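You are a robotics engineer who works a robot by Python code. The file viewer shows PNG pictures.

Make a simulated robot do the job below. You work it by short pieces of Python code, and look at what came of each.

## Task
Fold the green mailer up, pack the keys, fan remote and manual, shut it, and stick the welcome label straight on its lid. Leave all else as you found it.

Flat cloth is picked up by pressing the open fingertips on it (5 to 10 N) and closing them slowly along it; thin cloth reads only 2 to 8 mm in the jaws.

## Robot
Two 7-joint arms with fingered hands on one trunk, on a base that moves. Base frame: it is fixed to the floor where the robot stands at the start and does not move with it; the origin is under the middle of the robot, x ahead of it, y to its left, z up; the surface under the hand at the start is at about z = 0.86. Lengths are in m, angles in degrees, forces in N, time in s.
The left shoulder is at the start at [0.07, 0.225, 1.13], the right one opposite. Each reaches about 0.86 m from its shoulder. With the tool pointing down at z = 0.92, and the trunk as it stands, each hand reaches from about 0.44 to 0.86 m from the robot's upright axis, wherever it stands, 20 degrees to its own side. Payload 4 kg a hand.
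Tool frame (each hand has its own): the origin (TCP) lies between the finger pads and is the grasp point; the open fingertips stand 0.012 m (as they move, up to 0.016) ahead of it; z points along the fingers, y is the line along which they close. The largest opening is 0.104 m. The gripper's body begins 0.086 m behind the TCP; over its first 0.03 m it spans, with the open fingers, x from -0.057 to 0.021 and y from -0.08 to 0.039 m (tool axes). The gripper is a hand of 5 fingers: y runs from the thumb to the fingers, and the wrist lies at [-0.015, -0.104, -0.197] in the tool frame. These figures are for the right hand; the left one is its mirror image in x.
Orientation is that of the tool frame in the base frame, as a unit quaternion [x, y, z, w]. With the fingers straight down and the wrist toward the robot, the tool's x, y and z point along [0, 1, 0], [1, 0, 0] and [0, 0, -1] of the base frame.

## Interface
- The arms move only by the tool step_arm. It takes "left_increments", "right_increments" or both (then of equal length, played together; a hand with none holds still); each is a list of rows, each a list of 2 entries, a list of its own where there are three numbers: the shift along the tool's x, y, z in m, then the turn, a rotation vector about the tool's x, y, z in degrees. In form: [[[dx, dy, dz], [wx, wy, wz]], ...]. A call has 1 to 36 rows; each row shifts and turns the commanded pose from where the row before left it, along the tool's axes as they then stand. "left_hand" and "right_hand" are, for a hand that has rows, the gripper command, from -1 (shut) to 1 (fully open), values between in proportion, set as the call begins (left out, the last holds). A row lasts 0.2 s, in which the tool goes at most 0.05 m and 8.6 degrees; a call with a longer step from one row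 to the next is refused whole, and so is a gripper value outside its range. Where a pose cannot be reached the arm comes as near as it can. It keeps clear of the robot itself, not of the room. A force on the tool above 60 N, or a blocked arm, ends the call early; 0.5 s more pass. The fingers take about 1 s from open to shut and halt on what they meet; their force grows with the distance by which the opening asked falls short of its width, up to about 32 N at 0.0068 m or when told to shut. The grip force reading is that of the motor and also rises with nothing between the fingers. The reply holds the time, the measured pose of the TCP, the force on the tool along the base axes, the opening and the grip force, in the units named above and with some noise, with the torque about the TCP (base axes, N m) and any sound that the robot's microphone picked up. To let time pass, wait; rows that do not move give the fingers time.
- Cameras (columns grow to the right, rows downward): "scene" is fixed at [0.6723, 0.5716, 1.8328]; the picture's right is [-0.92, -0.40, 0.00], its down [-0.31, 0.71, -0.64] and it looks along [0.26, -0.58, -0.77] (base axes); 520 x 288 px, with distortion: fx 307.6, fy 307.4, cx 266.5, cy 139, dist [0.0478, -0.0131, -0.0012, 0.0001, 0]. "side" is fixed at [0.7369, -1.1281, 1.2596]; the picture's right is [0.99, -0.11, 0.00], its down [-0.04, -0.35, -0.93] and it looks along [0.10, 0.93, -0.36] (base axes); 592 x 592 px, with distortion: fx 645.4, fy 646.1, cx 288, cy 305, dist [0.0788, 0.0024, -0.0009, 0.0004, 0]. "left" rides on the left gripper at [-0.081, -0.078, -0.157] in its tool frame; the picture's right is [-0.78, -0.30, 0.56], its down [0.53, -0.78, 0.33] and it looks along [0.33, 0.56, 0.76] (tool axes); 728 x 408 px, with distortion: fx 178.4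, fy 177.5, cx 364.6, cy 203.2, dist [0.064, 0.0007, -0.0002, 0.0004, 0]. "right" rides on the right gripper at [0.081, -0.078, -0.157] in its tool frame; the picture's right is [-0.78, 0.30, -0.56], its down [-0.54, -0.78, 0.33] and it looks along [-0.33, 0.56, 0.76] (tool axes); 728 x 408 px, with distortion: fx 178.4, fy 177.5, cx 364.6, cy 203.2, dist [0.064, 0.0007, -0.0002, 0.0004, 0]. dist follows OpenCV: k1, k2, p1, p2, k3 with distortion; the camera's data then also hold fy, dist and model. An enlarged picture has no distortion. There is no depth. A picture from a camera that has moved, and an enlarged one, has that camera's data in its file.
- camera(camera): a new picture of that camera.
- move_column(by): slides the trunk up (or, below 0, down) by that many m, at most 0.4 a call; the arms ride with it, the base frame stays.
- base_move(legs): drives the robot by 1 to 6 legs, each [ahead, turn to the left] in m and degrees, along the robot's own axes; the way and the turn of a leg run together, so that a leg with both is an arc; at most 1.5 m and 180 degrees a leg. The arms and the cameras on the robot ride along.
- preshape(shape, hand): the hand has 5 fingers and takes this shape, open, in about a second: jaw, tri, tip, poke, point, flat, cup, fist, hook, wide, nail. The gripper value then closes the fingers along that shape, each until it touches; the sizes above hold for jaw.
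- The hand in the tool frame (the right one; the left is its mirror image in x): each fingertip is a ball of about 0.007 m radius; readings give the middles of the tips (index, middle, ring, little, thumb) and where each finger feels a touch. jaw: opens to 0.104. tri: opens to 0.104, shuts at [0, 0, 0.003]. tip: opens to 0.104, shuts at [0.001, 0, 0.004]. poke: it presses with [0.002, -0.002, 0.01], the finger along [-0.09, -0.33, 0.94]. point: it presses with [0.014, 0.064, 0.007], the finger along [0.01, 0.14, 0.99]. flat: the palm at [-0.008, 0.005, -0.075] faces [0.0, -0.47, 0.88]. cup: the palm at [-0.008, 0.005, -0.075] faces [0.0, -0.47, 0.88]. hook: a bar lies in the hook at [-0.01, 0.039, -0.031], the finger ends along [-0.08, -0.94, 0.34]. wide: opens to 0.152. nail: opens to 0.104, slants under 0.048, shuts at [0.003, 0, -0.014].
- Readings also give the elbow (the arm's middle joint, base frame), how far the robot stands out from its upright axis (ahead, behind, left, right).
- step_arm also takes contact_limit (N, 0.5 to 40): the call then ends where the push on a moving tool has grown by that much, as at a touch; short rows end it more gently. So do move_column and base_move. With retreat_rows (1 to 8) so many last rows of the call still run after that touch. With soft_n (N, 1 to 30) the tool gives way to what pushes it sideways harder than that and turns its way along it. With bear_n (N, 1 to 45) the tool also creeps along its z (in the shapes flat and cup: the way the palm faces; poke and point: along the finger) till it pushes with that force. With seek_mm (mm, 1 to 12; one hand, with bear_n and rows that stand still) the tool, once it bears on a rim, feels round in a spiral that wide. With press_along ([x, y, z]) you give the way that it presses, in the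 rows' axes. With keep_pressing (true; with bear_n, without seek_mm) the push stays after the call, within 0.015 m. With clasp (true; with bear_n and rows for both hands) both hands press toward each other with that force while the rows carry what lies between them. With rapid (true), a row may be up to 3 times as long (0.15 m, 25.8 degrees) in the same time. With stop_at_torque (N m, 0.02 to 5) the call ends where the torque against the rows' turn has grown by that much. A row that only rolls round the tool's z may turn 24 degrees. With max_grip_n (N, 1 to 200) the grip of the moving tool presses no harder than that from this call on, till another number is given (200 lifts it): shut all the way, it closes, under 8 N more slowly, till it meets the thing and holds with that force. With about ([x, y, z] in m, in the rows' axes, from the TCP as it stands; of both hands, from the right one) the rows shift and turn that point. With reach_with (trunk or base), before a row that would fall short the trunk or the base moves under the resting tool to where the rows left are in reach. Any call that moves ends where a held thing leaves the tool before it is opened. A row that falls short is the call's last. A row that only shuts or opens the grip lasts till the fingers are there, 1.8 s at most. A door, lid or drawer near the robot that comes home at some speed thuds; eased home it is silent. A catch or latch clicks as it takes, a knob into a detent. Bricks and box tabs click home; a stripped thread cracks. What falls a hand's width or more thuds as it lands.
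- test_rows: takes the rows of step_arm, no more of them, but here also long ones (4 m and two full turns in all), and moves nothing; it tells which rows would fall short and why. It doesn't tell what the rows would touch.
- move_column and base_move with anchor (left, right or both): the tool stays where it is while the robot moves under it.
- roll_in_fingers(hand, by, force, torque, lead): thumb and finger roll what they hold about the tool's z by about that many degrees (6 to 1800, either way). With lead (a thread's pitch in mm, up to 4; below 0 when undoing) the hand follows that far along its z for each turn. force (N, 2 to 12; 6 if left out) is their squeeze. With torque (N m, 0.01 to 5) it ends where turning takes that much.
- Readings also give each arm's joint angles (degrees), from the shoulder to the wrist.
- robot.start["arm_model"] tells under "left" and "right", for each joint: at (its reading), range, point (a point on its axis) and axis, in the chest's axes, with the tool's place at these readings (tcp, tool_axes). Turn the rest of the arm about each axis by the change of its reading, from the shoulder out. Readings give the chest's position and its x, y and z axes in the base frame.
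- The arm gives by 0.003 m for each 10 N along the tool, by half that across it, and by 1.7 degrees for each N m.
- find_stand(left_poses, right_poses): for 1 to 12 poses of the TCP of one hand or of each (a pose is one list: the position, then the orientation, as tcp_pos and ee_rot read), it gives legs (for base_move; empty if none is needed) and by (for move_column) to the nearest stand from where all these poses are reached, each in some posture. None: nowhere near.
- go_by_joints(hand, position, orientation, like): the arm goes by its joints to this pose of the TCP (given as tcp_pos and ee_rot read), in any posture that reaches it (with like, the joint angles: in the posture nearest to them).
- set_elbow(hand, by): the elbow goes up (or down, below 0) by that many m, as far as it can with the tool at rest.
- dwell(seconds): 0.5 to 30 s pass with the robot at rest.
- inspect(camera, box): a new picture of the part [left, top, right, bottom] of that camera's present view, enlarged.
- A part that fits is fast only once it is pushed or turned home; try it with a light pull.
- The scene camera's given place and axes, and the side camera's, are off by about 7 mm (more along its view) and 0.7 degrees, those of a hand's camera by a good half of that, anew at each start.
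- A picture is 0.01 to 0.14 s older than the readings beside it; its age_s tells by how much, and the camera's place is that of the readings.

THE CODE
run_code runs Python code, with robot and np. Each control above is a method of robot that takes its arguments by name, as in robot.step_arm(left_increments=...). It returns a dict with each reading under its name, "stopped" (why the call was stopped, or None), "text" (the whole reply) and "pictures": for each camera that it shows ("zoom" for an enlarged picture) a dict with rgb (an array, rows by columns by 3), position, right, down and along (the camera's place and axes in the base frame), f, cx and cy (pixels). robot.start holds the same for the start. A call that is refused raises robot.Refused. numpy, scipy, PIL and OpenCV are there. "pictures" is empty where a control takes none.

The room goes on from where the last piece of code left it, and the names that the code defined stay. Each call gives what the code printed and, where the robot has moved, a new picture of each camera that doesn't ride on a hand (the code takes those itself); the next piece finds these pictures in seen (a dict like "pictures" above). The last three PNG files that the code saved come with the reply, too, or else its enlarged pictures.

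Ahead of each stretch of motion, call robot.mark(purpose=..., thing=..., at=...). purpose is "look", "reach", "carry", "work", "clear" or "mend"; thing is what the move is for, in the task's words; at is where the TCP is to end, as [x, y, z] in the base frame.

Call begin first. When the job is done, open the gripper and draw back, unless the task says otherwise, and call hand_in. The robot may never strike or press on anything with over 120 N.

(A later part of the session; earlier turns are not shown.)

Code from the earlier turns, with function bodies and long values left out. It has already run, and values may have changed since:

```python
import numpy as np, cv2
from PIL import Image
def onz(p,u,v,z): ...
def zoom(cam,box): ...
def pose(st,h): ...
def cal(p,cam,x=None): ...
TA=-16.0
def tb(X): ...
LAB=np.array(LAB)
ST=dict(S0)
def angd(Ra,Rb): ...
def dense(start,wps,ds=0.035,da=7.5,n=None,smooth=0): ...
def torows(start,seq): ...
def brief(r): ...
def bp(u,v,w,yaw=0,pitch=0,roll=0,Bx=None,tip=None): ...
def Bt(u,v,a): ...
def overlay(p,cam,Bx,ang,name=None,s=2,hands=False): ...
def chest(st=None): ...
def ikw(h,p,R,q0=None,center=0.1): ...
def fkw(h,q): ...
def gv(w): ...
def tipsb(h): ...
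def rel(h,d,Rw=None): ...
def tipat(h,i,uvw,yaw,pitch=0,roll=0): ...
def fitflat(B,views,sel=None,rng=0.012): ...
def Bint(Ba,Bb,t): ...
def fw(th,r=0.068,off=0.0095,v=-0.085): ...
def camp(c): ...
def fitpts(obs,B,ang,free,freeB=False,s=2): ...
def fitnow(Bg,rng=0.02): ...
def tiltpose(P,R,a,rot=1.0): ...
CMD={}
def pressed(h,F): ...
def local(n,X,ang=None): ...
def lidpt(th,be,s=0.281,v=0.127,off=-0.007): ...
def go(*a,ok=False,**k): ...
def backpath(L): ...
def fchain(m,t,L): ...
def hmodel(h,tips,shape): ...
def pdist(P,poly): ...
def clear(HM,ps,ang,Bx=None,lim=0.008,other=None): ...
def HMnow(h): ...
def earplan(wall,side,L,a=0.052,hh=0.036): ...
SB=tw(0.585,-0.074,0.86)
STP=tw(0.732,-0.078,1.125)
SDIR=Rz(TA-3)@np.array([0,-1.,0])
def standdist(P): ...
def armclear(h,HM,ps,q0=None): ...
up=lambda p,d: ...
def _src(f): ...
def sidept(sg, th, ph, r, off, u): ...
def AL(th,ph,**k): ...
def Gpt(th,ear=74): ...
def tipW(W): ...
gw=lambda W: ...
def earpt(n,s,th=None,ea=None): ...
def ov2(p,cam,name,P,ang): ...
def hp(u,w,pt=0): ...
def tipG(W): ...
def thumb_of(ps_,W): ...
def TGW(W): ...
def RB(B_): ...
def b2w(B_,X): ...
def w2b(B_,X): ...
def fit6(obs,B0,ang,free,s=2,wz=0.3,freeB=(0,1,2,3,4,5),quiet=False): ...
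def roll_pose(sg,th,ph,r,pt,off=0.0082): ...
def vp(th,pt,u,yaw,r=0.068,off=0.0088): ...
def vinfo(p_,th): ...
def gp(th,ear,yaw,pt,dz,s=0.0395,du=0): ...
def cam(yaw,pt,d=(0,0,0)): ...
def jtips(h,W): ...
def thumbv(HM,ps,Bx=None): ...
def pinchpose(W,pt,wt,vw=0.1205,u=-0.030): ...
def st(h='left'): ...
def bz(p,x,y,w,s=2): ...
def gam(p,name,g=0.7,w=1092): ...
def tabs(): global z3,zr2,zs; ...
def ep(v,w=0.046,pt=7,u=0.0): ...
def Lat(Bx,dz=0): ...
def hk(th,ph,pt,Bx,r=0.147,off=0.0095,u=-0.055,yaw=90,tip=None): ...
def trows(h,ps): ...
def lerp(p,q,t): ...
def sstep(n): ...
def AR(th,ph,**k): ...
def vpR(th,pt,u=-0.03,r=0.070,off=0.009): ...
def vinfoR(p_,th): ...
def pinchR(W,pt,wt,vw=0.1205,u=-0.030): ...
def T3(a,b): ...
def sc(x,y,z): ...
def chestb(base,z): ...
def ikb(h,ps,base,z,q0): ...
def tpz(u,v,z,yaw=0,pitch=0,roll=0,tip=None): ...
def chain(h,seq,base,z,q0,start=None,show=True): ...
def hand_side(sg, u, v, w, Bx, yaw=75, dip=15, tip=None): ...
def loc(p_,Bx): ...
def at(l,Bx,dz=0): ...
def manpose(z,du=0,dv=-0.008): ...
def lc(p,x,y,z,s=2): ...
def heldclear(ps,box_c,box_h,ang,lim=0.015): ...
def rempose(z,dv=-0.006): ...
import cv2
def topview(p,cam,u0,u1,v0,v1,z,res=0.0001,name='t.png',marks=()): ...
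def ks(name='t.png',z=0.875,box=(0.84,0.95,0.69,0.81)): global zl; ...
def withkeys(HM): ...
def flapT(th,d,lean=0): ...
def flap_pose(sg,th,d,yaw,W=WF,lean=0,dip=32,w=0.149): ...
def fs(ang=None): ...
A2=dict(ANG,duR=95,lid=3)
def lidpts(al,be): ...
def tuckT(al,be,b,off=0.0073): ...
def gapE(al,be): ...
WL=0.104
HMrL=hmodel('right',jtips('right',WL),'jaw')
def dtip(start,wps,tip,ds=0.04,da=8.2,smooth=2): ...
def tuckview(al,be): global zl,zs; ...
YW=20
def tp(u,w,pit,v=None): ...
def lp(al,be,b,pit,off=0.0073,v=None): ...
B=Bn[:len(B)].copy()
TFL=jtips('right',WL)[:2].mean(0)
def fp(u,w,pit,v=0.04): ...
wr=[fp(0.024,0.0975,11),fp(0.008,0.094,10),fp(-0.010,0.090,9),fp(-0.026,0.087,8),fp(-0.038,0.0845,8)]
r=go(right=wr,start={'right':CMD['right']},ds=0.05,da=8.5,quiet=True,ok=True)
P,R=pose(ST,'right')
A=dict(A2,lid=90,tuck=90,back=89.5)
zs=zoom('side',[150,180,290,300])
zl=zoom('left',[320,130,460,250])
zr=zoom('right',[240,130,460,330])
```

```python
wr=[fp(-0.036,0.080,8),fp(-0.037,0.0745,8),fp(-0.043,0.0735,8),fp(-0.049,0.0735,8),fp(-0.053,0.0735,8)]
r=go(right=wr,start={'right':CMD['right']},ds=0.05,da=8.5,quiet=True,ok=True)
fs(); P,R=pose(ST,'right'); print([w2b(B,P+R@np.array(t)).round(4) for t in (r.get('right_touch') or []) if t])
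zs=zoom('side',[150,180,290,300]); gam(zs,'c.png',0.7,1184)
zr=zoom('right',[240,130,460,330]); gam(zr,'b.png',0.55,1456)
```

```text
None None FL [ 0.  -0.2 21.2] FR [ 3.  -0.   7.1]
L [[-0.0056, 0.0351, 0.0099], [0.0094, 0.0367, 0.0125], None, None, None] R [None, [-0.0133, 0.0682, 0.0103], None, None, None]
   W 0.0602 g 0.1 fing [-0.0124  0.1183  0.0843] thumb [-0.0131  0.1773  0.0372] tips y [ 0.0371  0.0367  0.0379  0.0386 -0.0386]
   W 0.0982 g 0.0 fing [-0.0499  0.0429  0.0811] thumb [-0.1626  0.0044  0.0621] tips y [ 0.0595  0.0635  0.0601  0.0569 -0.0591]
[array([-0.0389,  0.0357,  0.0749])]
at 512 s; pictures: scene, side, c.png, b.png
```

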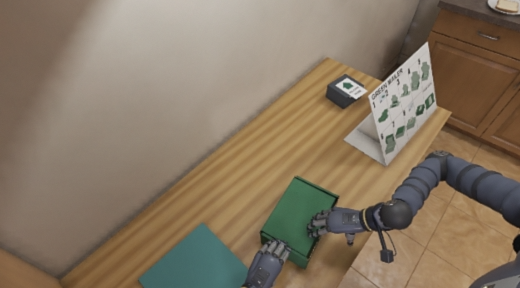

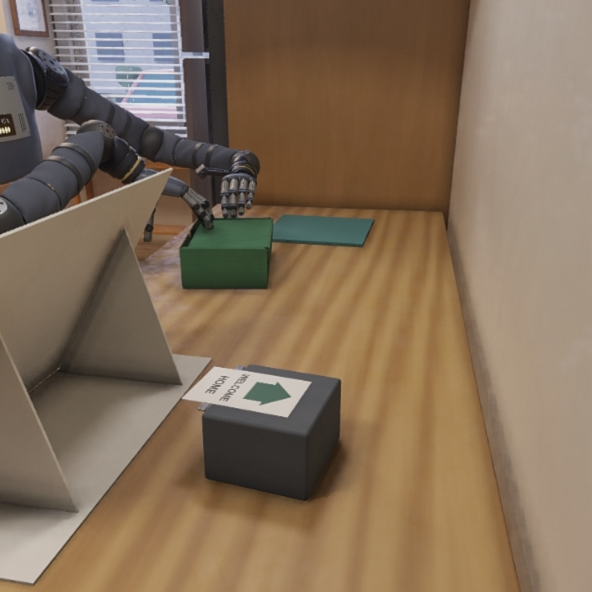

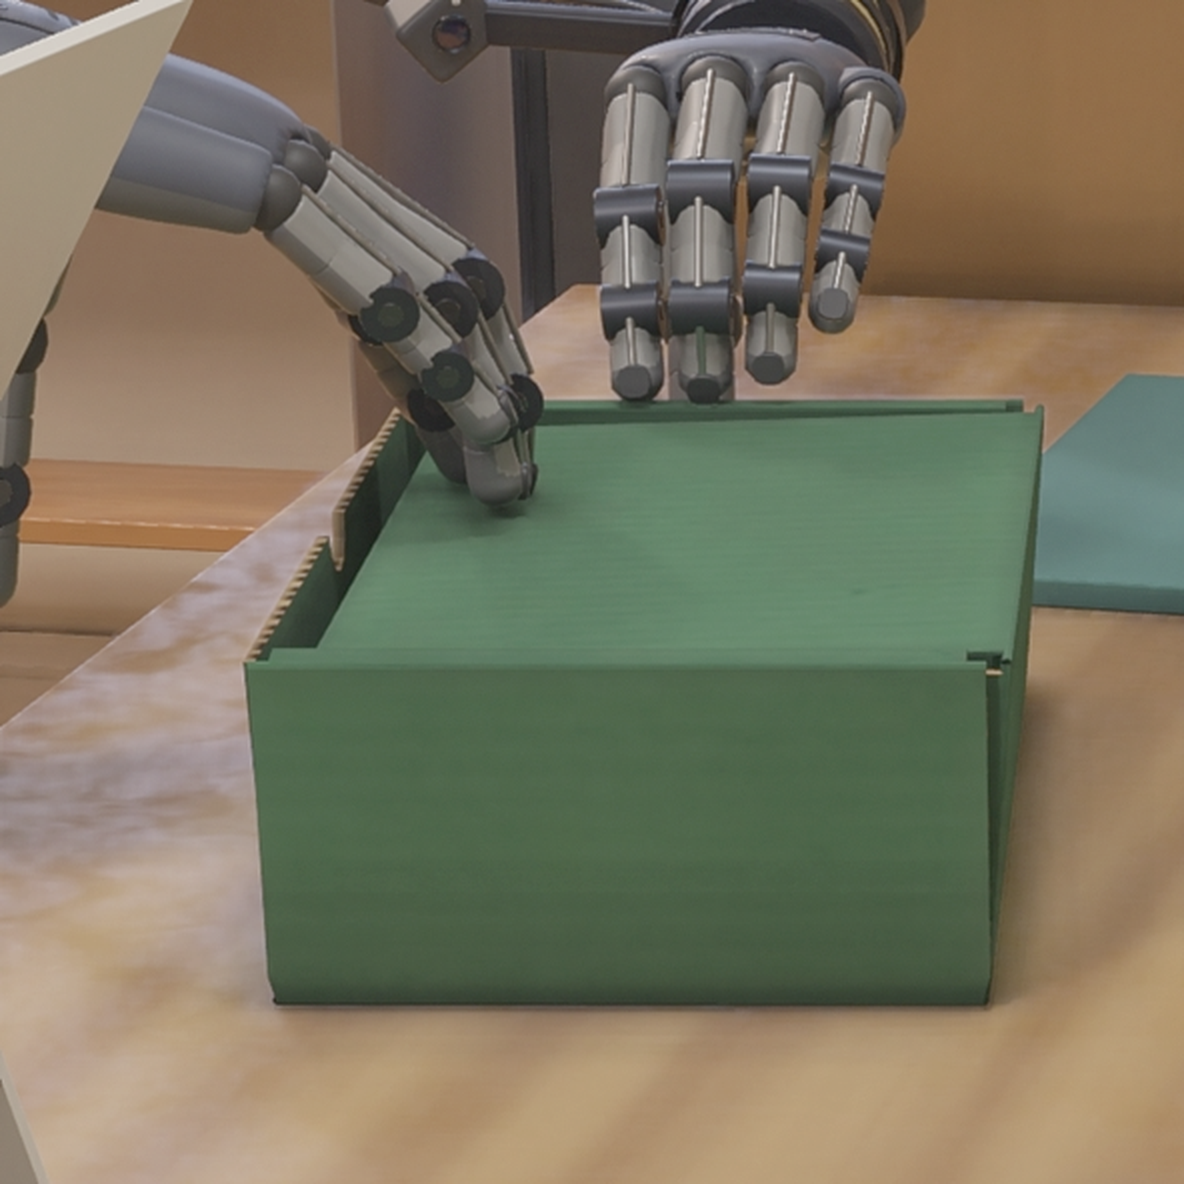

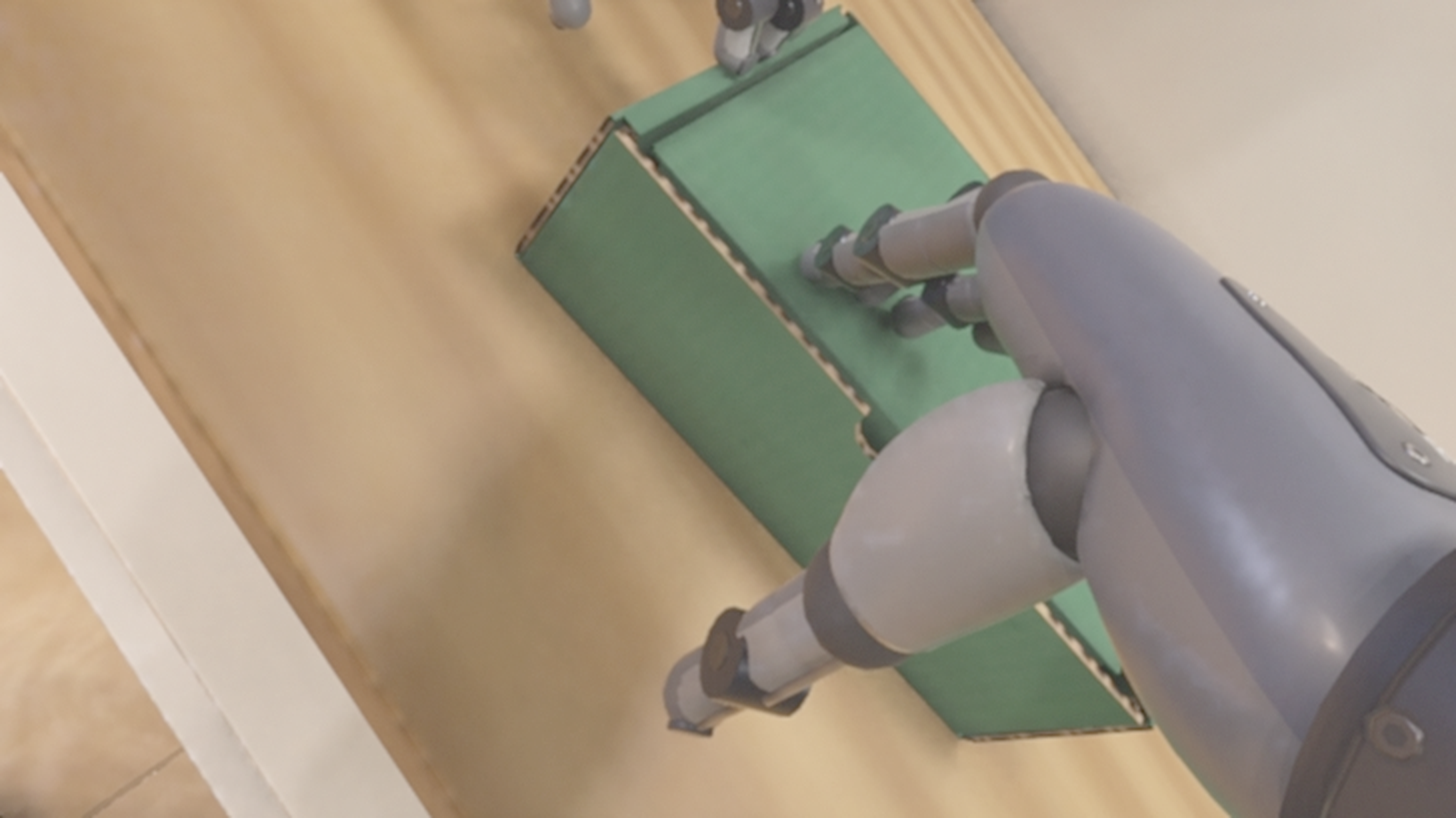

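```python
def fq(u,w,pit,yaw,v=0.045): return bp(u,v,w,yaw,pit,tip=TFL)
wr=[fq(-0.048,0.084,7,19,0.042),fq(-0.025,0.098,2,17),fq(0.015,0.102,-4,14),fq(0.055,0.102,-10,11),fq(0.09,0.096,-14,9),fq(0.101,0.080,-16,8),fq(0.098,0.068,-16,8),fq(0.090,0.067,-16,8),fq(0.082,0.067,-16,8),fq(0.075,0.067,-16,8)]
A3=dict(A2,lid=96.7,tuck=80); HL=HMnow('left'); PL=pose(ST,'left')
print([clear(HMrL,p,A3,lim=0.008,other=(HL,PL)) for p in wr])
robot.mark(purpose='work',thing='back wall of the mailer',at=[float(x) for x in wr[-1][0]])
r=go(right=wr,start={'right':CMD['right']},ds=0.05,da=8.5,quiet=True,ok=True)
fs(); P,R=pose(ST,'right'); print([w2b(B,P+R@np.array(t)).round(4) for t in (r.get('right_touch') or []) if t])
zs=zoom('side',[150,180,290,300]); gam(zs,'c.png',0.7,1184)
```

```text
['middle3-lid:3 index3-lid:4 ring3-lid:7', '', '', '', '', '', 'index3-back:5 index3-lid:6 index2-back:7 index2-lid:7', 'index3-back:-3 index3-lid:-2 middle3-back:0 index2-lid:1 index2-back:2 middle3-lid:4 ring3-back:4 ring3-lid:6', 'index3-back:-7 index3-lid:-7 middle3-back:-7 ring3-back:-3 middle3-lid:-3 ring3-lid:-2 index2-lid:-0 index2-back:1 middle2-back:2 middle2-lid:2 ring2-lid:4 ring2-back:5 little3-lid:7 little3-back:8', 'index3-lid:-7 ring3-back:-7 middle3-lid:-7 ring3-lid:-6 middle3-back:-6 middle2-lid:-3 middle2-back:-2 index3-back:-0 index2-lid:0 ring2-lid:1 ring2-back:3 little3-lid:4 index2-back:5 little3-back:6']
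None None FL [-2.6  0.2 21.6] FR [ 7.2 -1.   0.6]
L [[-0.0059, 0.0351, 0.0088], [0.0096, 0.0376, 0.0118], None, None, None] R [[0.0059, 0.0542, -0.0022], [-0.0105, 0.055, 0.005], None, None, None]
   W 0.0595 g 0.0 fing [-0.013   0.1182  0.0842] thumb [-0.0132  0.1771  0.0367] tips y [ 0.0372  0.0369  0.0379  0.0386 -0.0386]
   W 0.104 g 0.1 fing [0.0783 0.0463 0.0695] thumb [-0.0362  0.0338  0.1015] tips y [ 0.0611  0.0598  0.0601  0.0569 -0.0591]
[array([0.0725, 0.0541, 0.0759]), array([0.0735, 0.0377, 0.0687])]
at 514 s; pictures: scene, side, c.png
```

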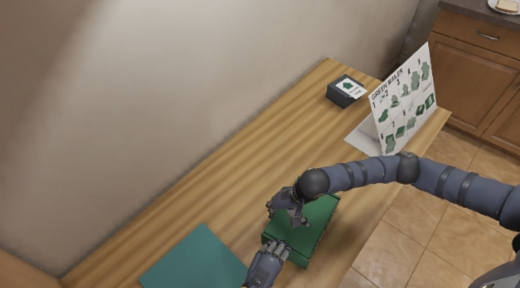

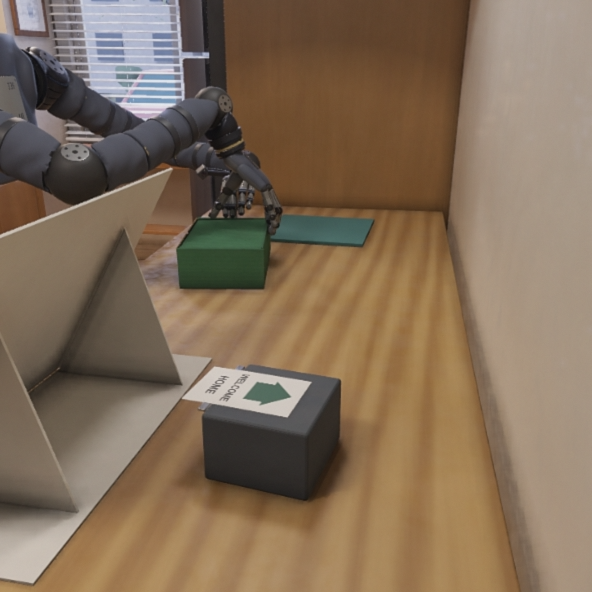

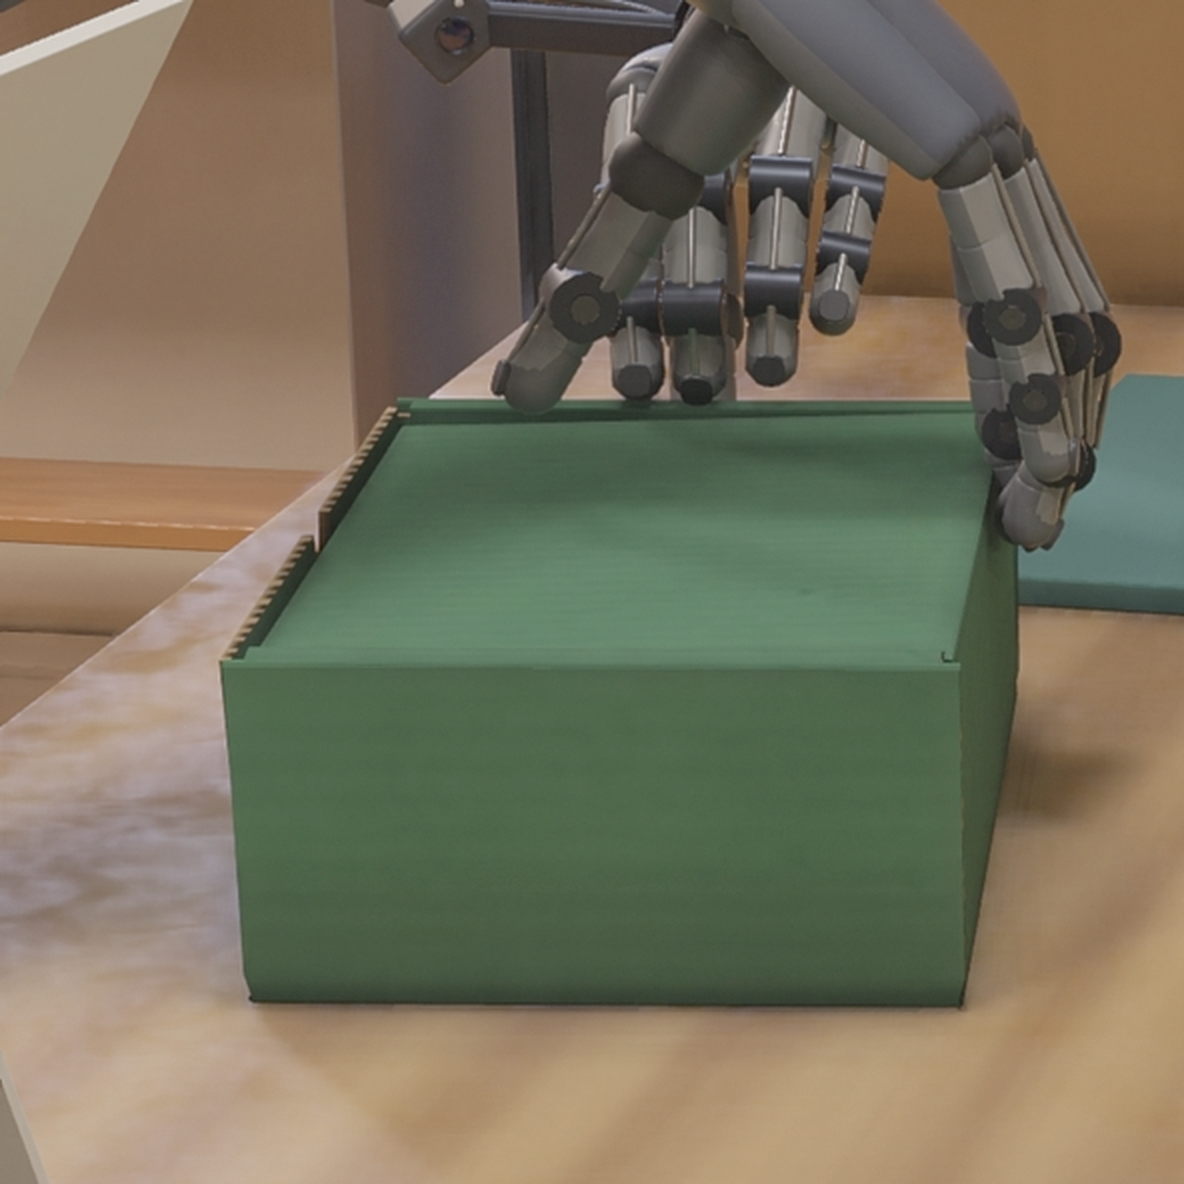

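```python
z1=zoom('side',[170,345,350,505]); gam(z1,'a.png',0.8,1184)
z2=zoom('scene',[380,55,450,145]); gam(z2,'b.png',0.9,1300)
z3=zoom('side',[176,358,256,438]); gam(z3,'c.png',0.8,1000)
print(LAB, [tb(np.array(x)) for x in LAB])
```

```text
[[ 0.8287 -0.5124  0.9363]
 [ 0.7955 -0.5813  0.9366]
 [ 0.6934 -0.5318  0.9357]
 [ 0.7264 -0.4628  0.9354]] [array([ 0.9379, -0.2641,  0.9363]), array([ 0.925 , -0.3395,  0.9366]), array([ 0.8132, -0.32  ,  0.9357]), array([ 0.8259, -0.2446,  0.9354])]
at 514 s; pictures: a.png, b.png, c.png
```

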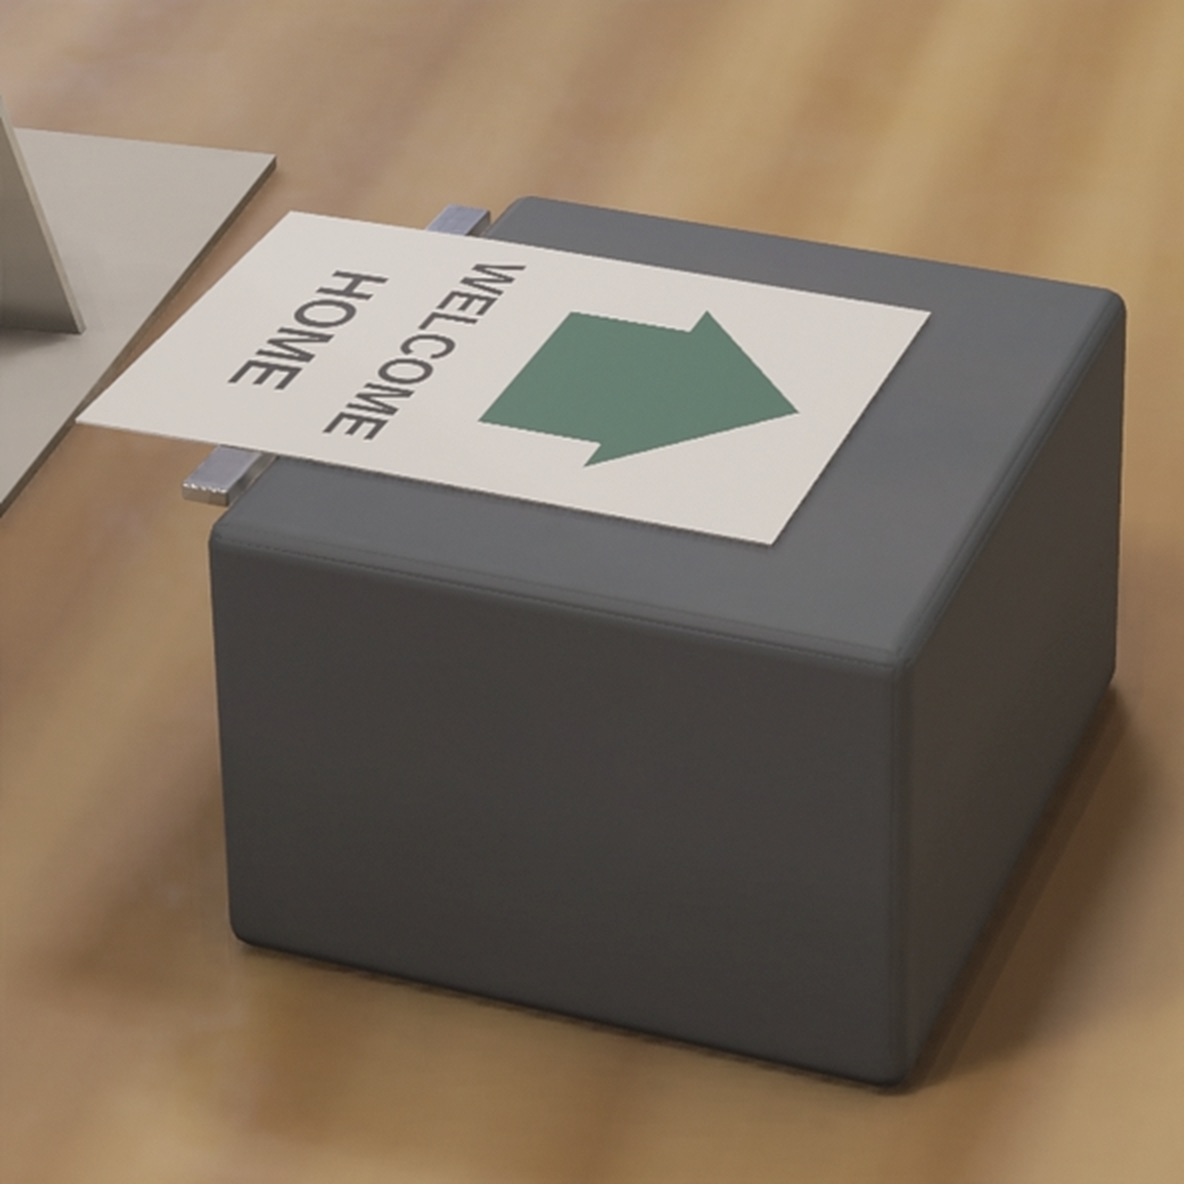

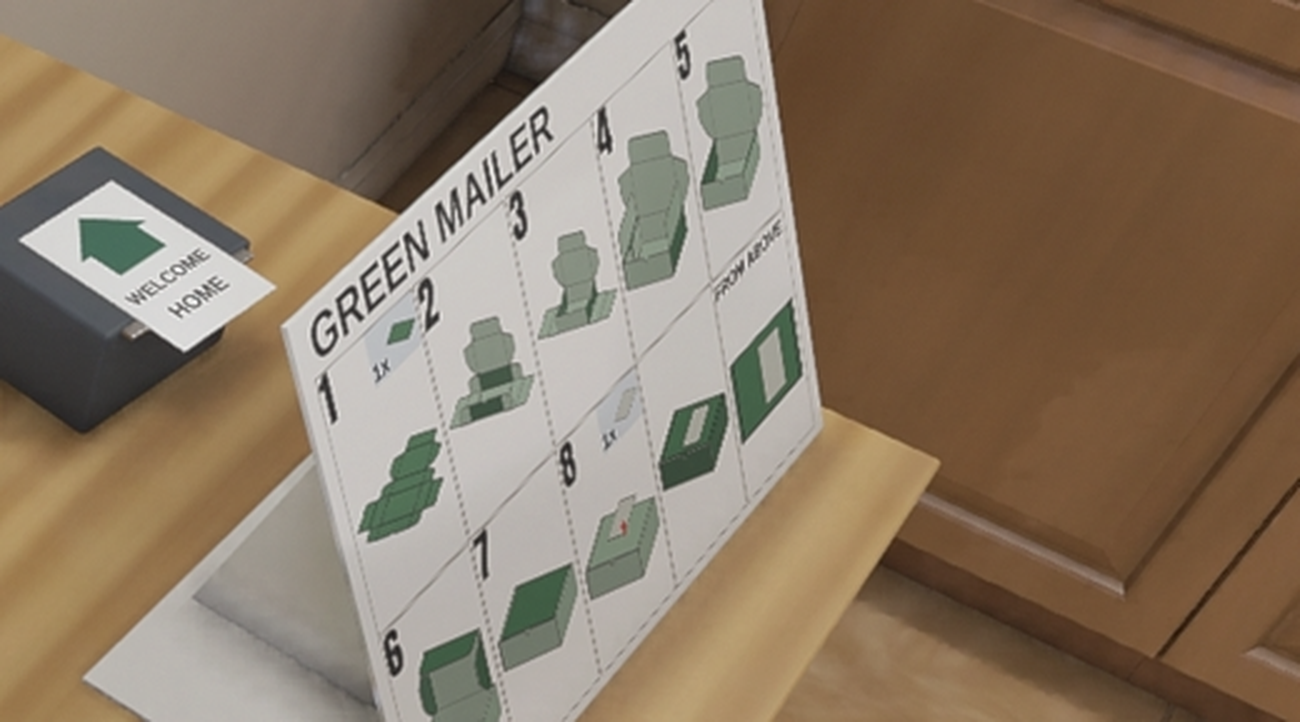

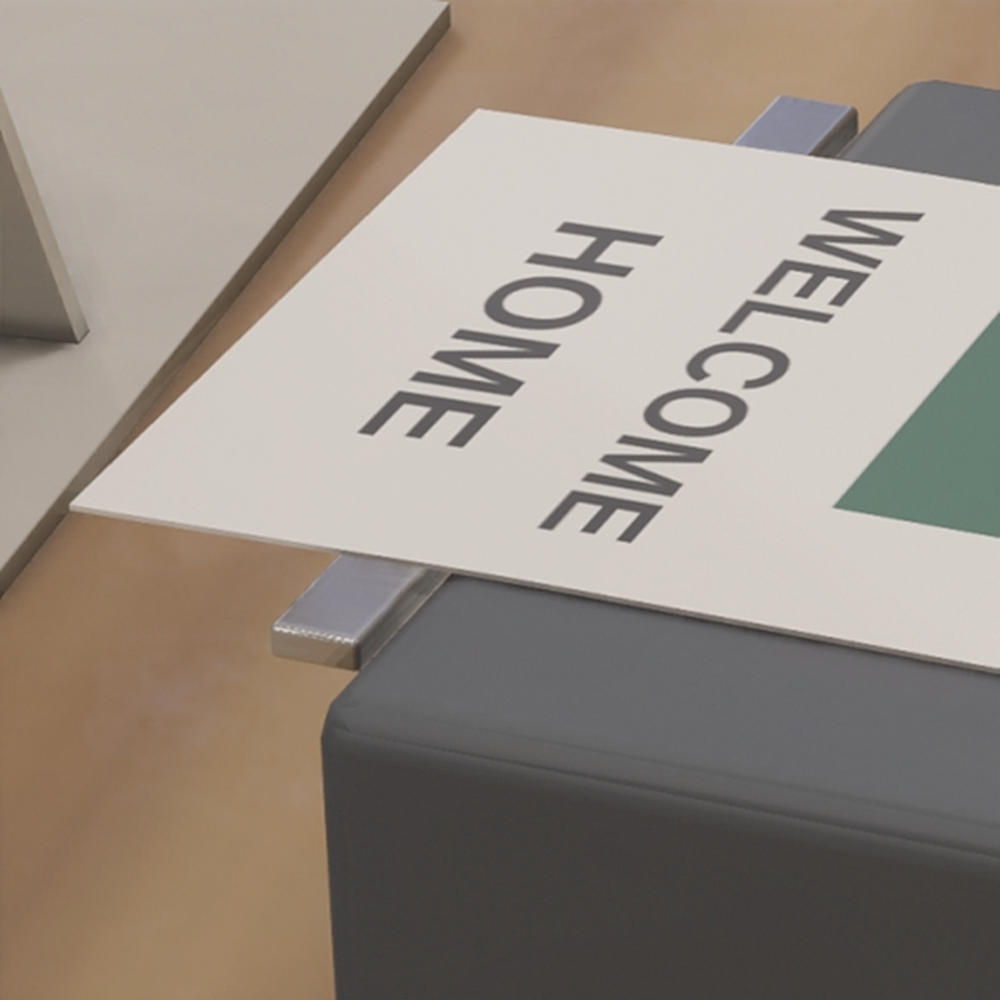

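```python
def sheet(p,cam,a0,a1,b0,b1,res,name):
    c=cal(p,cam); e=(STP-SB); L=np.linalg.norm(e); e=e/L
    A_,B_=np.meshgrid(np.arange(a1,a0,-res),np.arange(b0,b1,res),indexing='ij')
    X=SB+A_[...,None]*e+B_[...,None]*SDIR
    D=X-np.array(c['position']); zz=D@np.array(c['along']); x=D@np.array(c['right'])/zz*c['f']+c['cx']; y=D@np.array(c['down'])/zz*c['f']+c['cy']
    im=cv2.remap(np.asarray(p['rgb']),x.astype(np.float32),y.astype(np.float32),cv2.INTER_CUBIC); Image.fromarray(im).save(name); return L
z4=zoom('scene',[405,88,445,136])
print(sheet(z4,'scene',-0.01,0.17,0.13,0.41,0.00022,'a.png'))
gam(z4,'b.png',0.9,1300)
z5=zoom('right',[470,200,728,408]); gam(z5,'c.png',0.8,1000)
```

```text
0.30306764921383483
at 514 s; pictures: a.png, b.png, c.png
```

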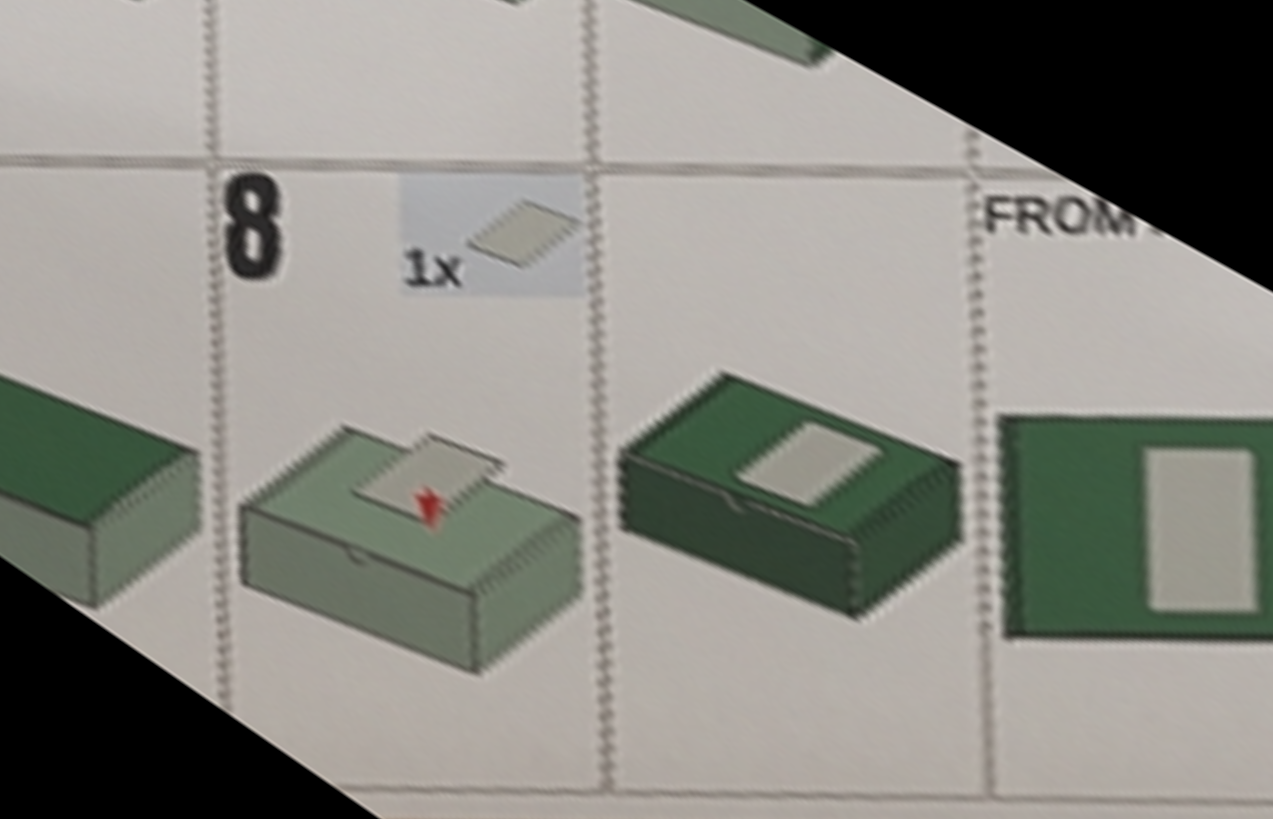

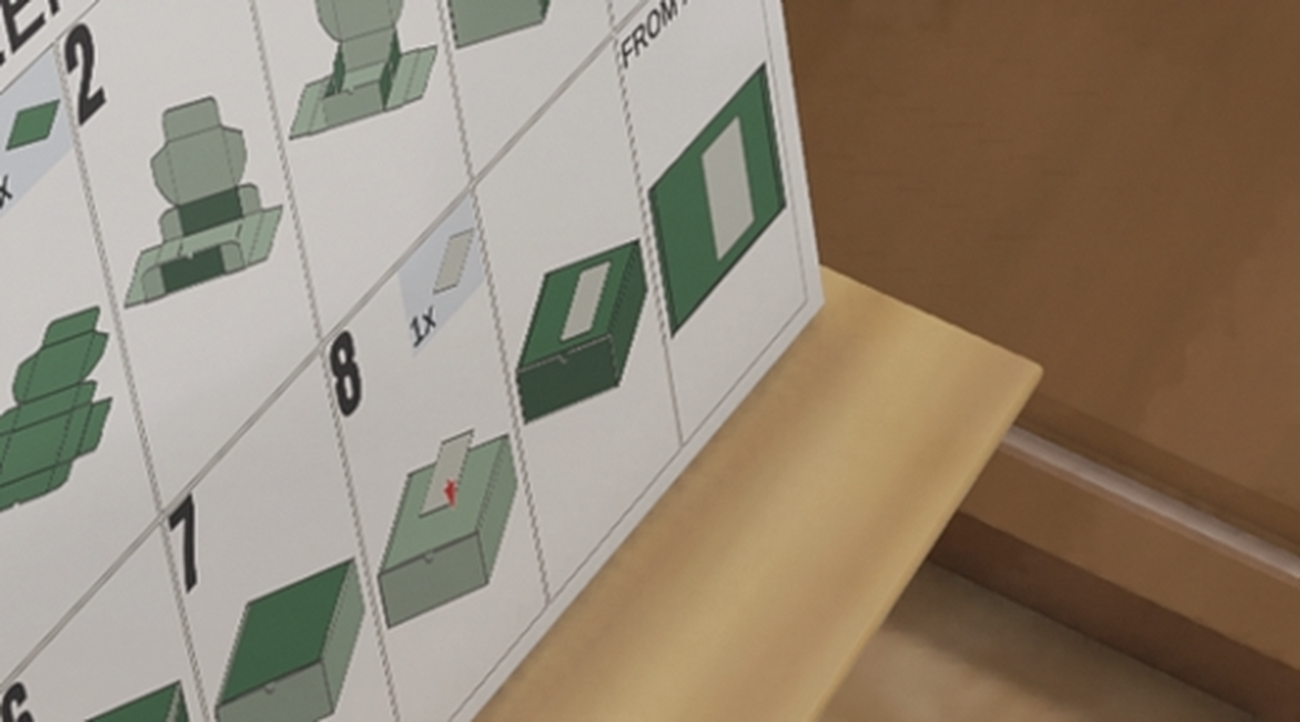

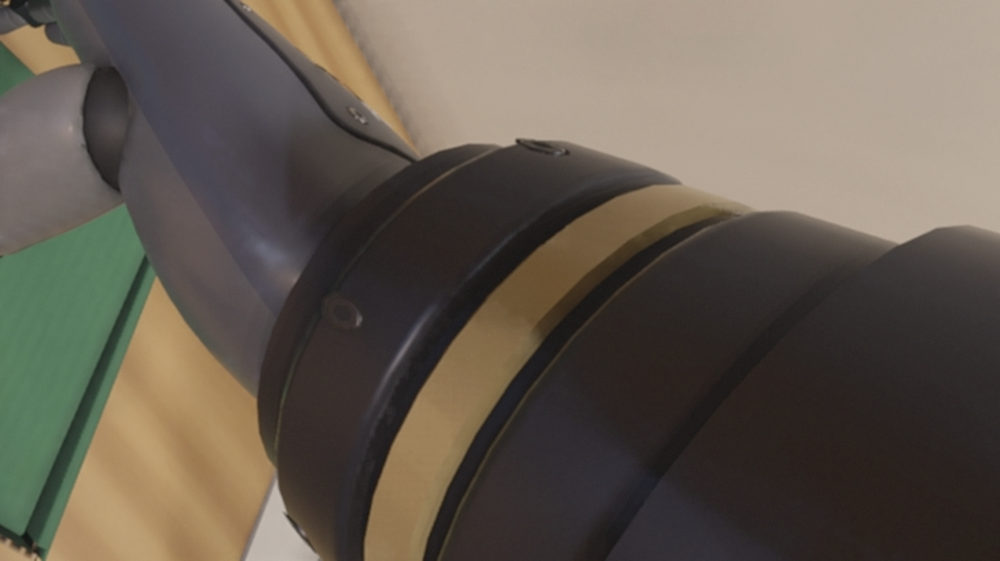

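```python
z4=zoom('scene',[420,90,446,122])
sheet(z4,'scene',0.0,0.13,0.325,0.445,0.00012,'a.png')
z6=zoom('scene',[395,60,455,135])
sheet(z6,'scene',-0.01,0.32,-0.01,0.45,0.00035,'b.png')
```

```text
at 514 s; pictures: a.png, b.png
```

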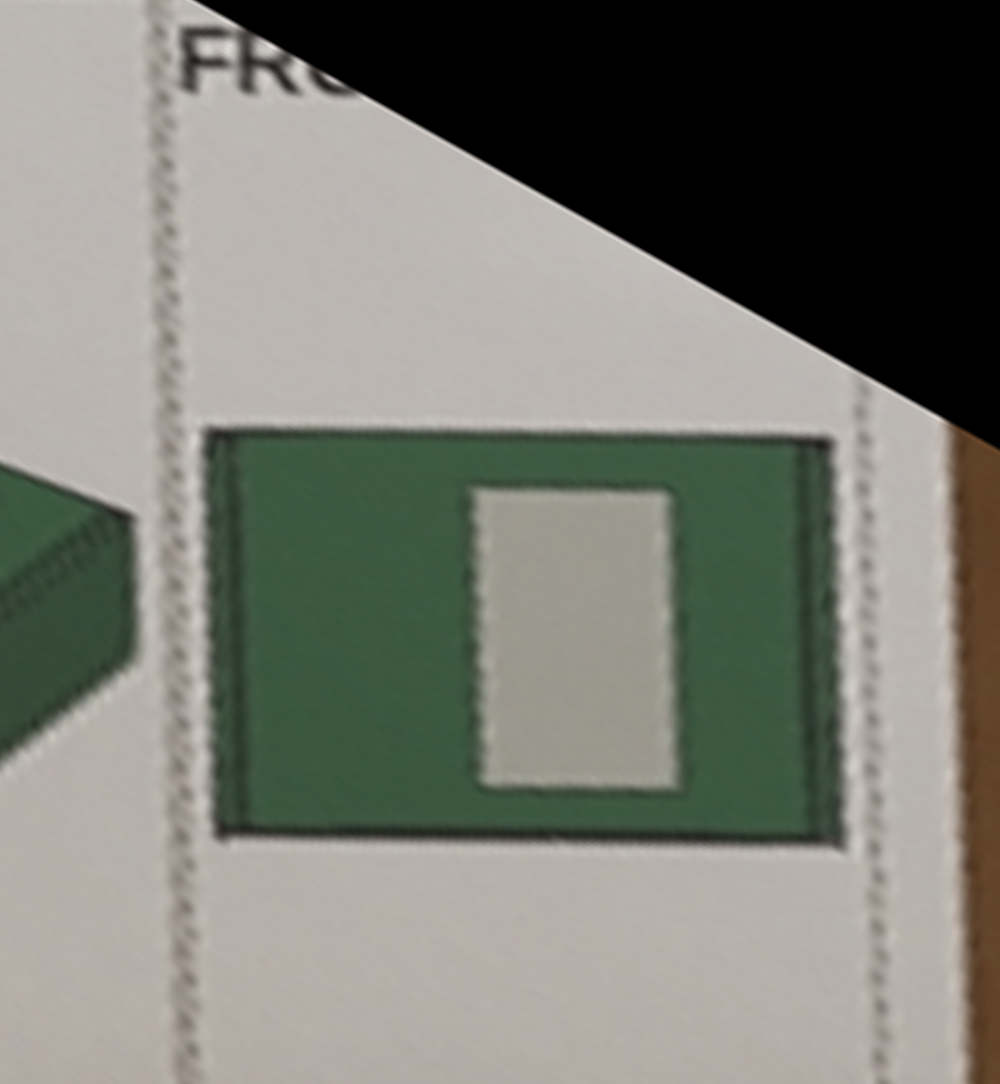

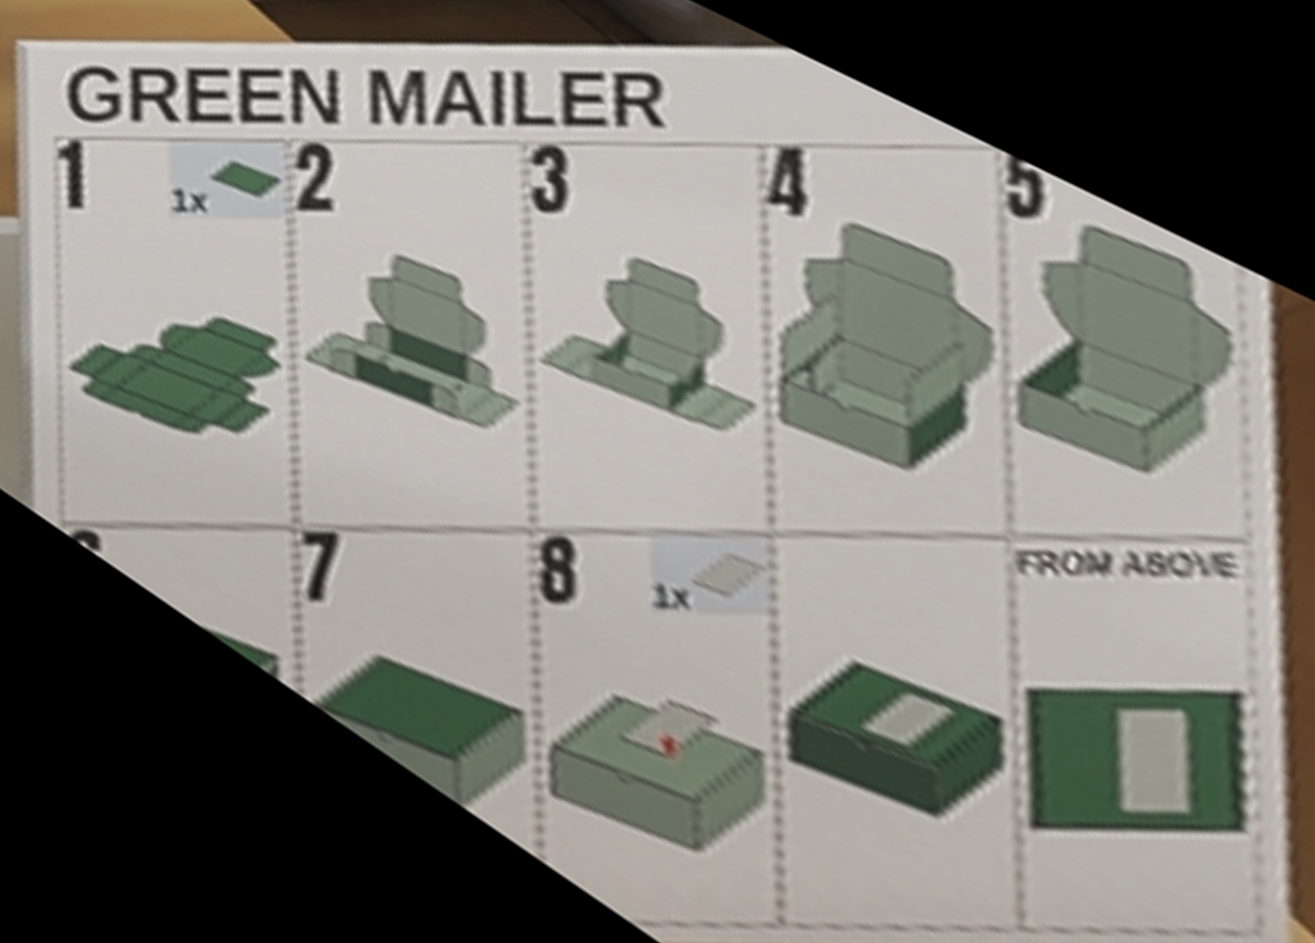

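```python
ps=robot.camera(camera='side')['pictures']['side']
zz=zoom('side',[90,200,250,400]); gam(zz,'a.png',0.8,1184)
c=cal(z1,'side')
for nm,px,z in (('strut foot',(82,333),0.864),('plate corner',(275,155),0.864),('label nl',(290,211),0.9355),('label nr',(76,421),0.9355),('label fl',(930,313),0.9355),('label fr',(772,545),0.9355),('bar l front',(447,206),0.934),('bar l back',(489,210),0.934),('bar r front',(183,485),0.934),('bar r back',(223,490),0.934),('disp l front',(523,197),0.934),('disp l back',(1120,292),0.934),('disp r front',(211,533),0.934),('disp foot r front',(238,940),0.86),('disp foot r back',(903,1087),0.86)):
    print(nm,tb(onz(c,px[0]/2-.5,px[1]/2-.5,z)).round(4))
obs=[('side',zs,(250,999),'floor',-0.0768,-0.119,0),('side',zs,(962,1004),'floor',0.0768,-0.119,0),('side',zs,(1018,697),'floor',0.0768,0.119,0),('side',zs,(222,661),'front',-0.152,-0.1165,0),('side',zs,(392,408),'front',-0.152,0.1165,0),('side',zs,(958,662),'outR',0.078,-0.1955,0)]
a,Bn=fit6(obs,B,dict(A2,back=90,lid=92,tuck=88),['front'],freeB=(0,1,3)); print(w2b(B,Bn[:3]),Bn[3]-B[3],Bn[3]-TA,tb(Bn[:3]))
```

```text
strut foot [ 0.7591 -0.1688  0.864 ]
plate corner [ 0.7742 -0.0852  0.864 ]
label nl [ 0.8269 -0.249   0.9355]
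label nr [ 0.8143 -0.3243  0.9355]
label fl [ 0.9389 -0.2673  0.9355]
label fr [ 0.926  -0.3424  0.9355]
bar l front [ 0.852  -0.2398  0.934 ]
bar l back [ 0.8594 -0.24    0.934 ]
bar r front [ 0.8354 -0.3377  0.934 ]
bar r back [ 0.8418 -0.3382  0.934 ]
disp l front [ 0.864  -0.2342  0.934 ]
disp l back [ 0.9682 -0.252   0.934 ]
disp r front [ 0.8436 -0.3505  0.934 ]
disp foot r front [ 0.8432 -0.347   0.86  ]
disp foot r back [ 0.9492 -0.3648  0.86  ]
{'front': 89.1} [ 0.7547  0.1208  0.86   -7.7371  0.      0.    ] res mm [0.9 1.  0.5 0.7 1.4 0.4 0. ]
[-0.0039 -0.0004  0.    ] -0.6408910401788042 8.262856404340235 [0.6922 0.3242 0.86  ]
at 514 s; pictures: a.png
```

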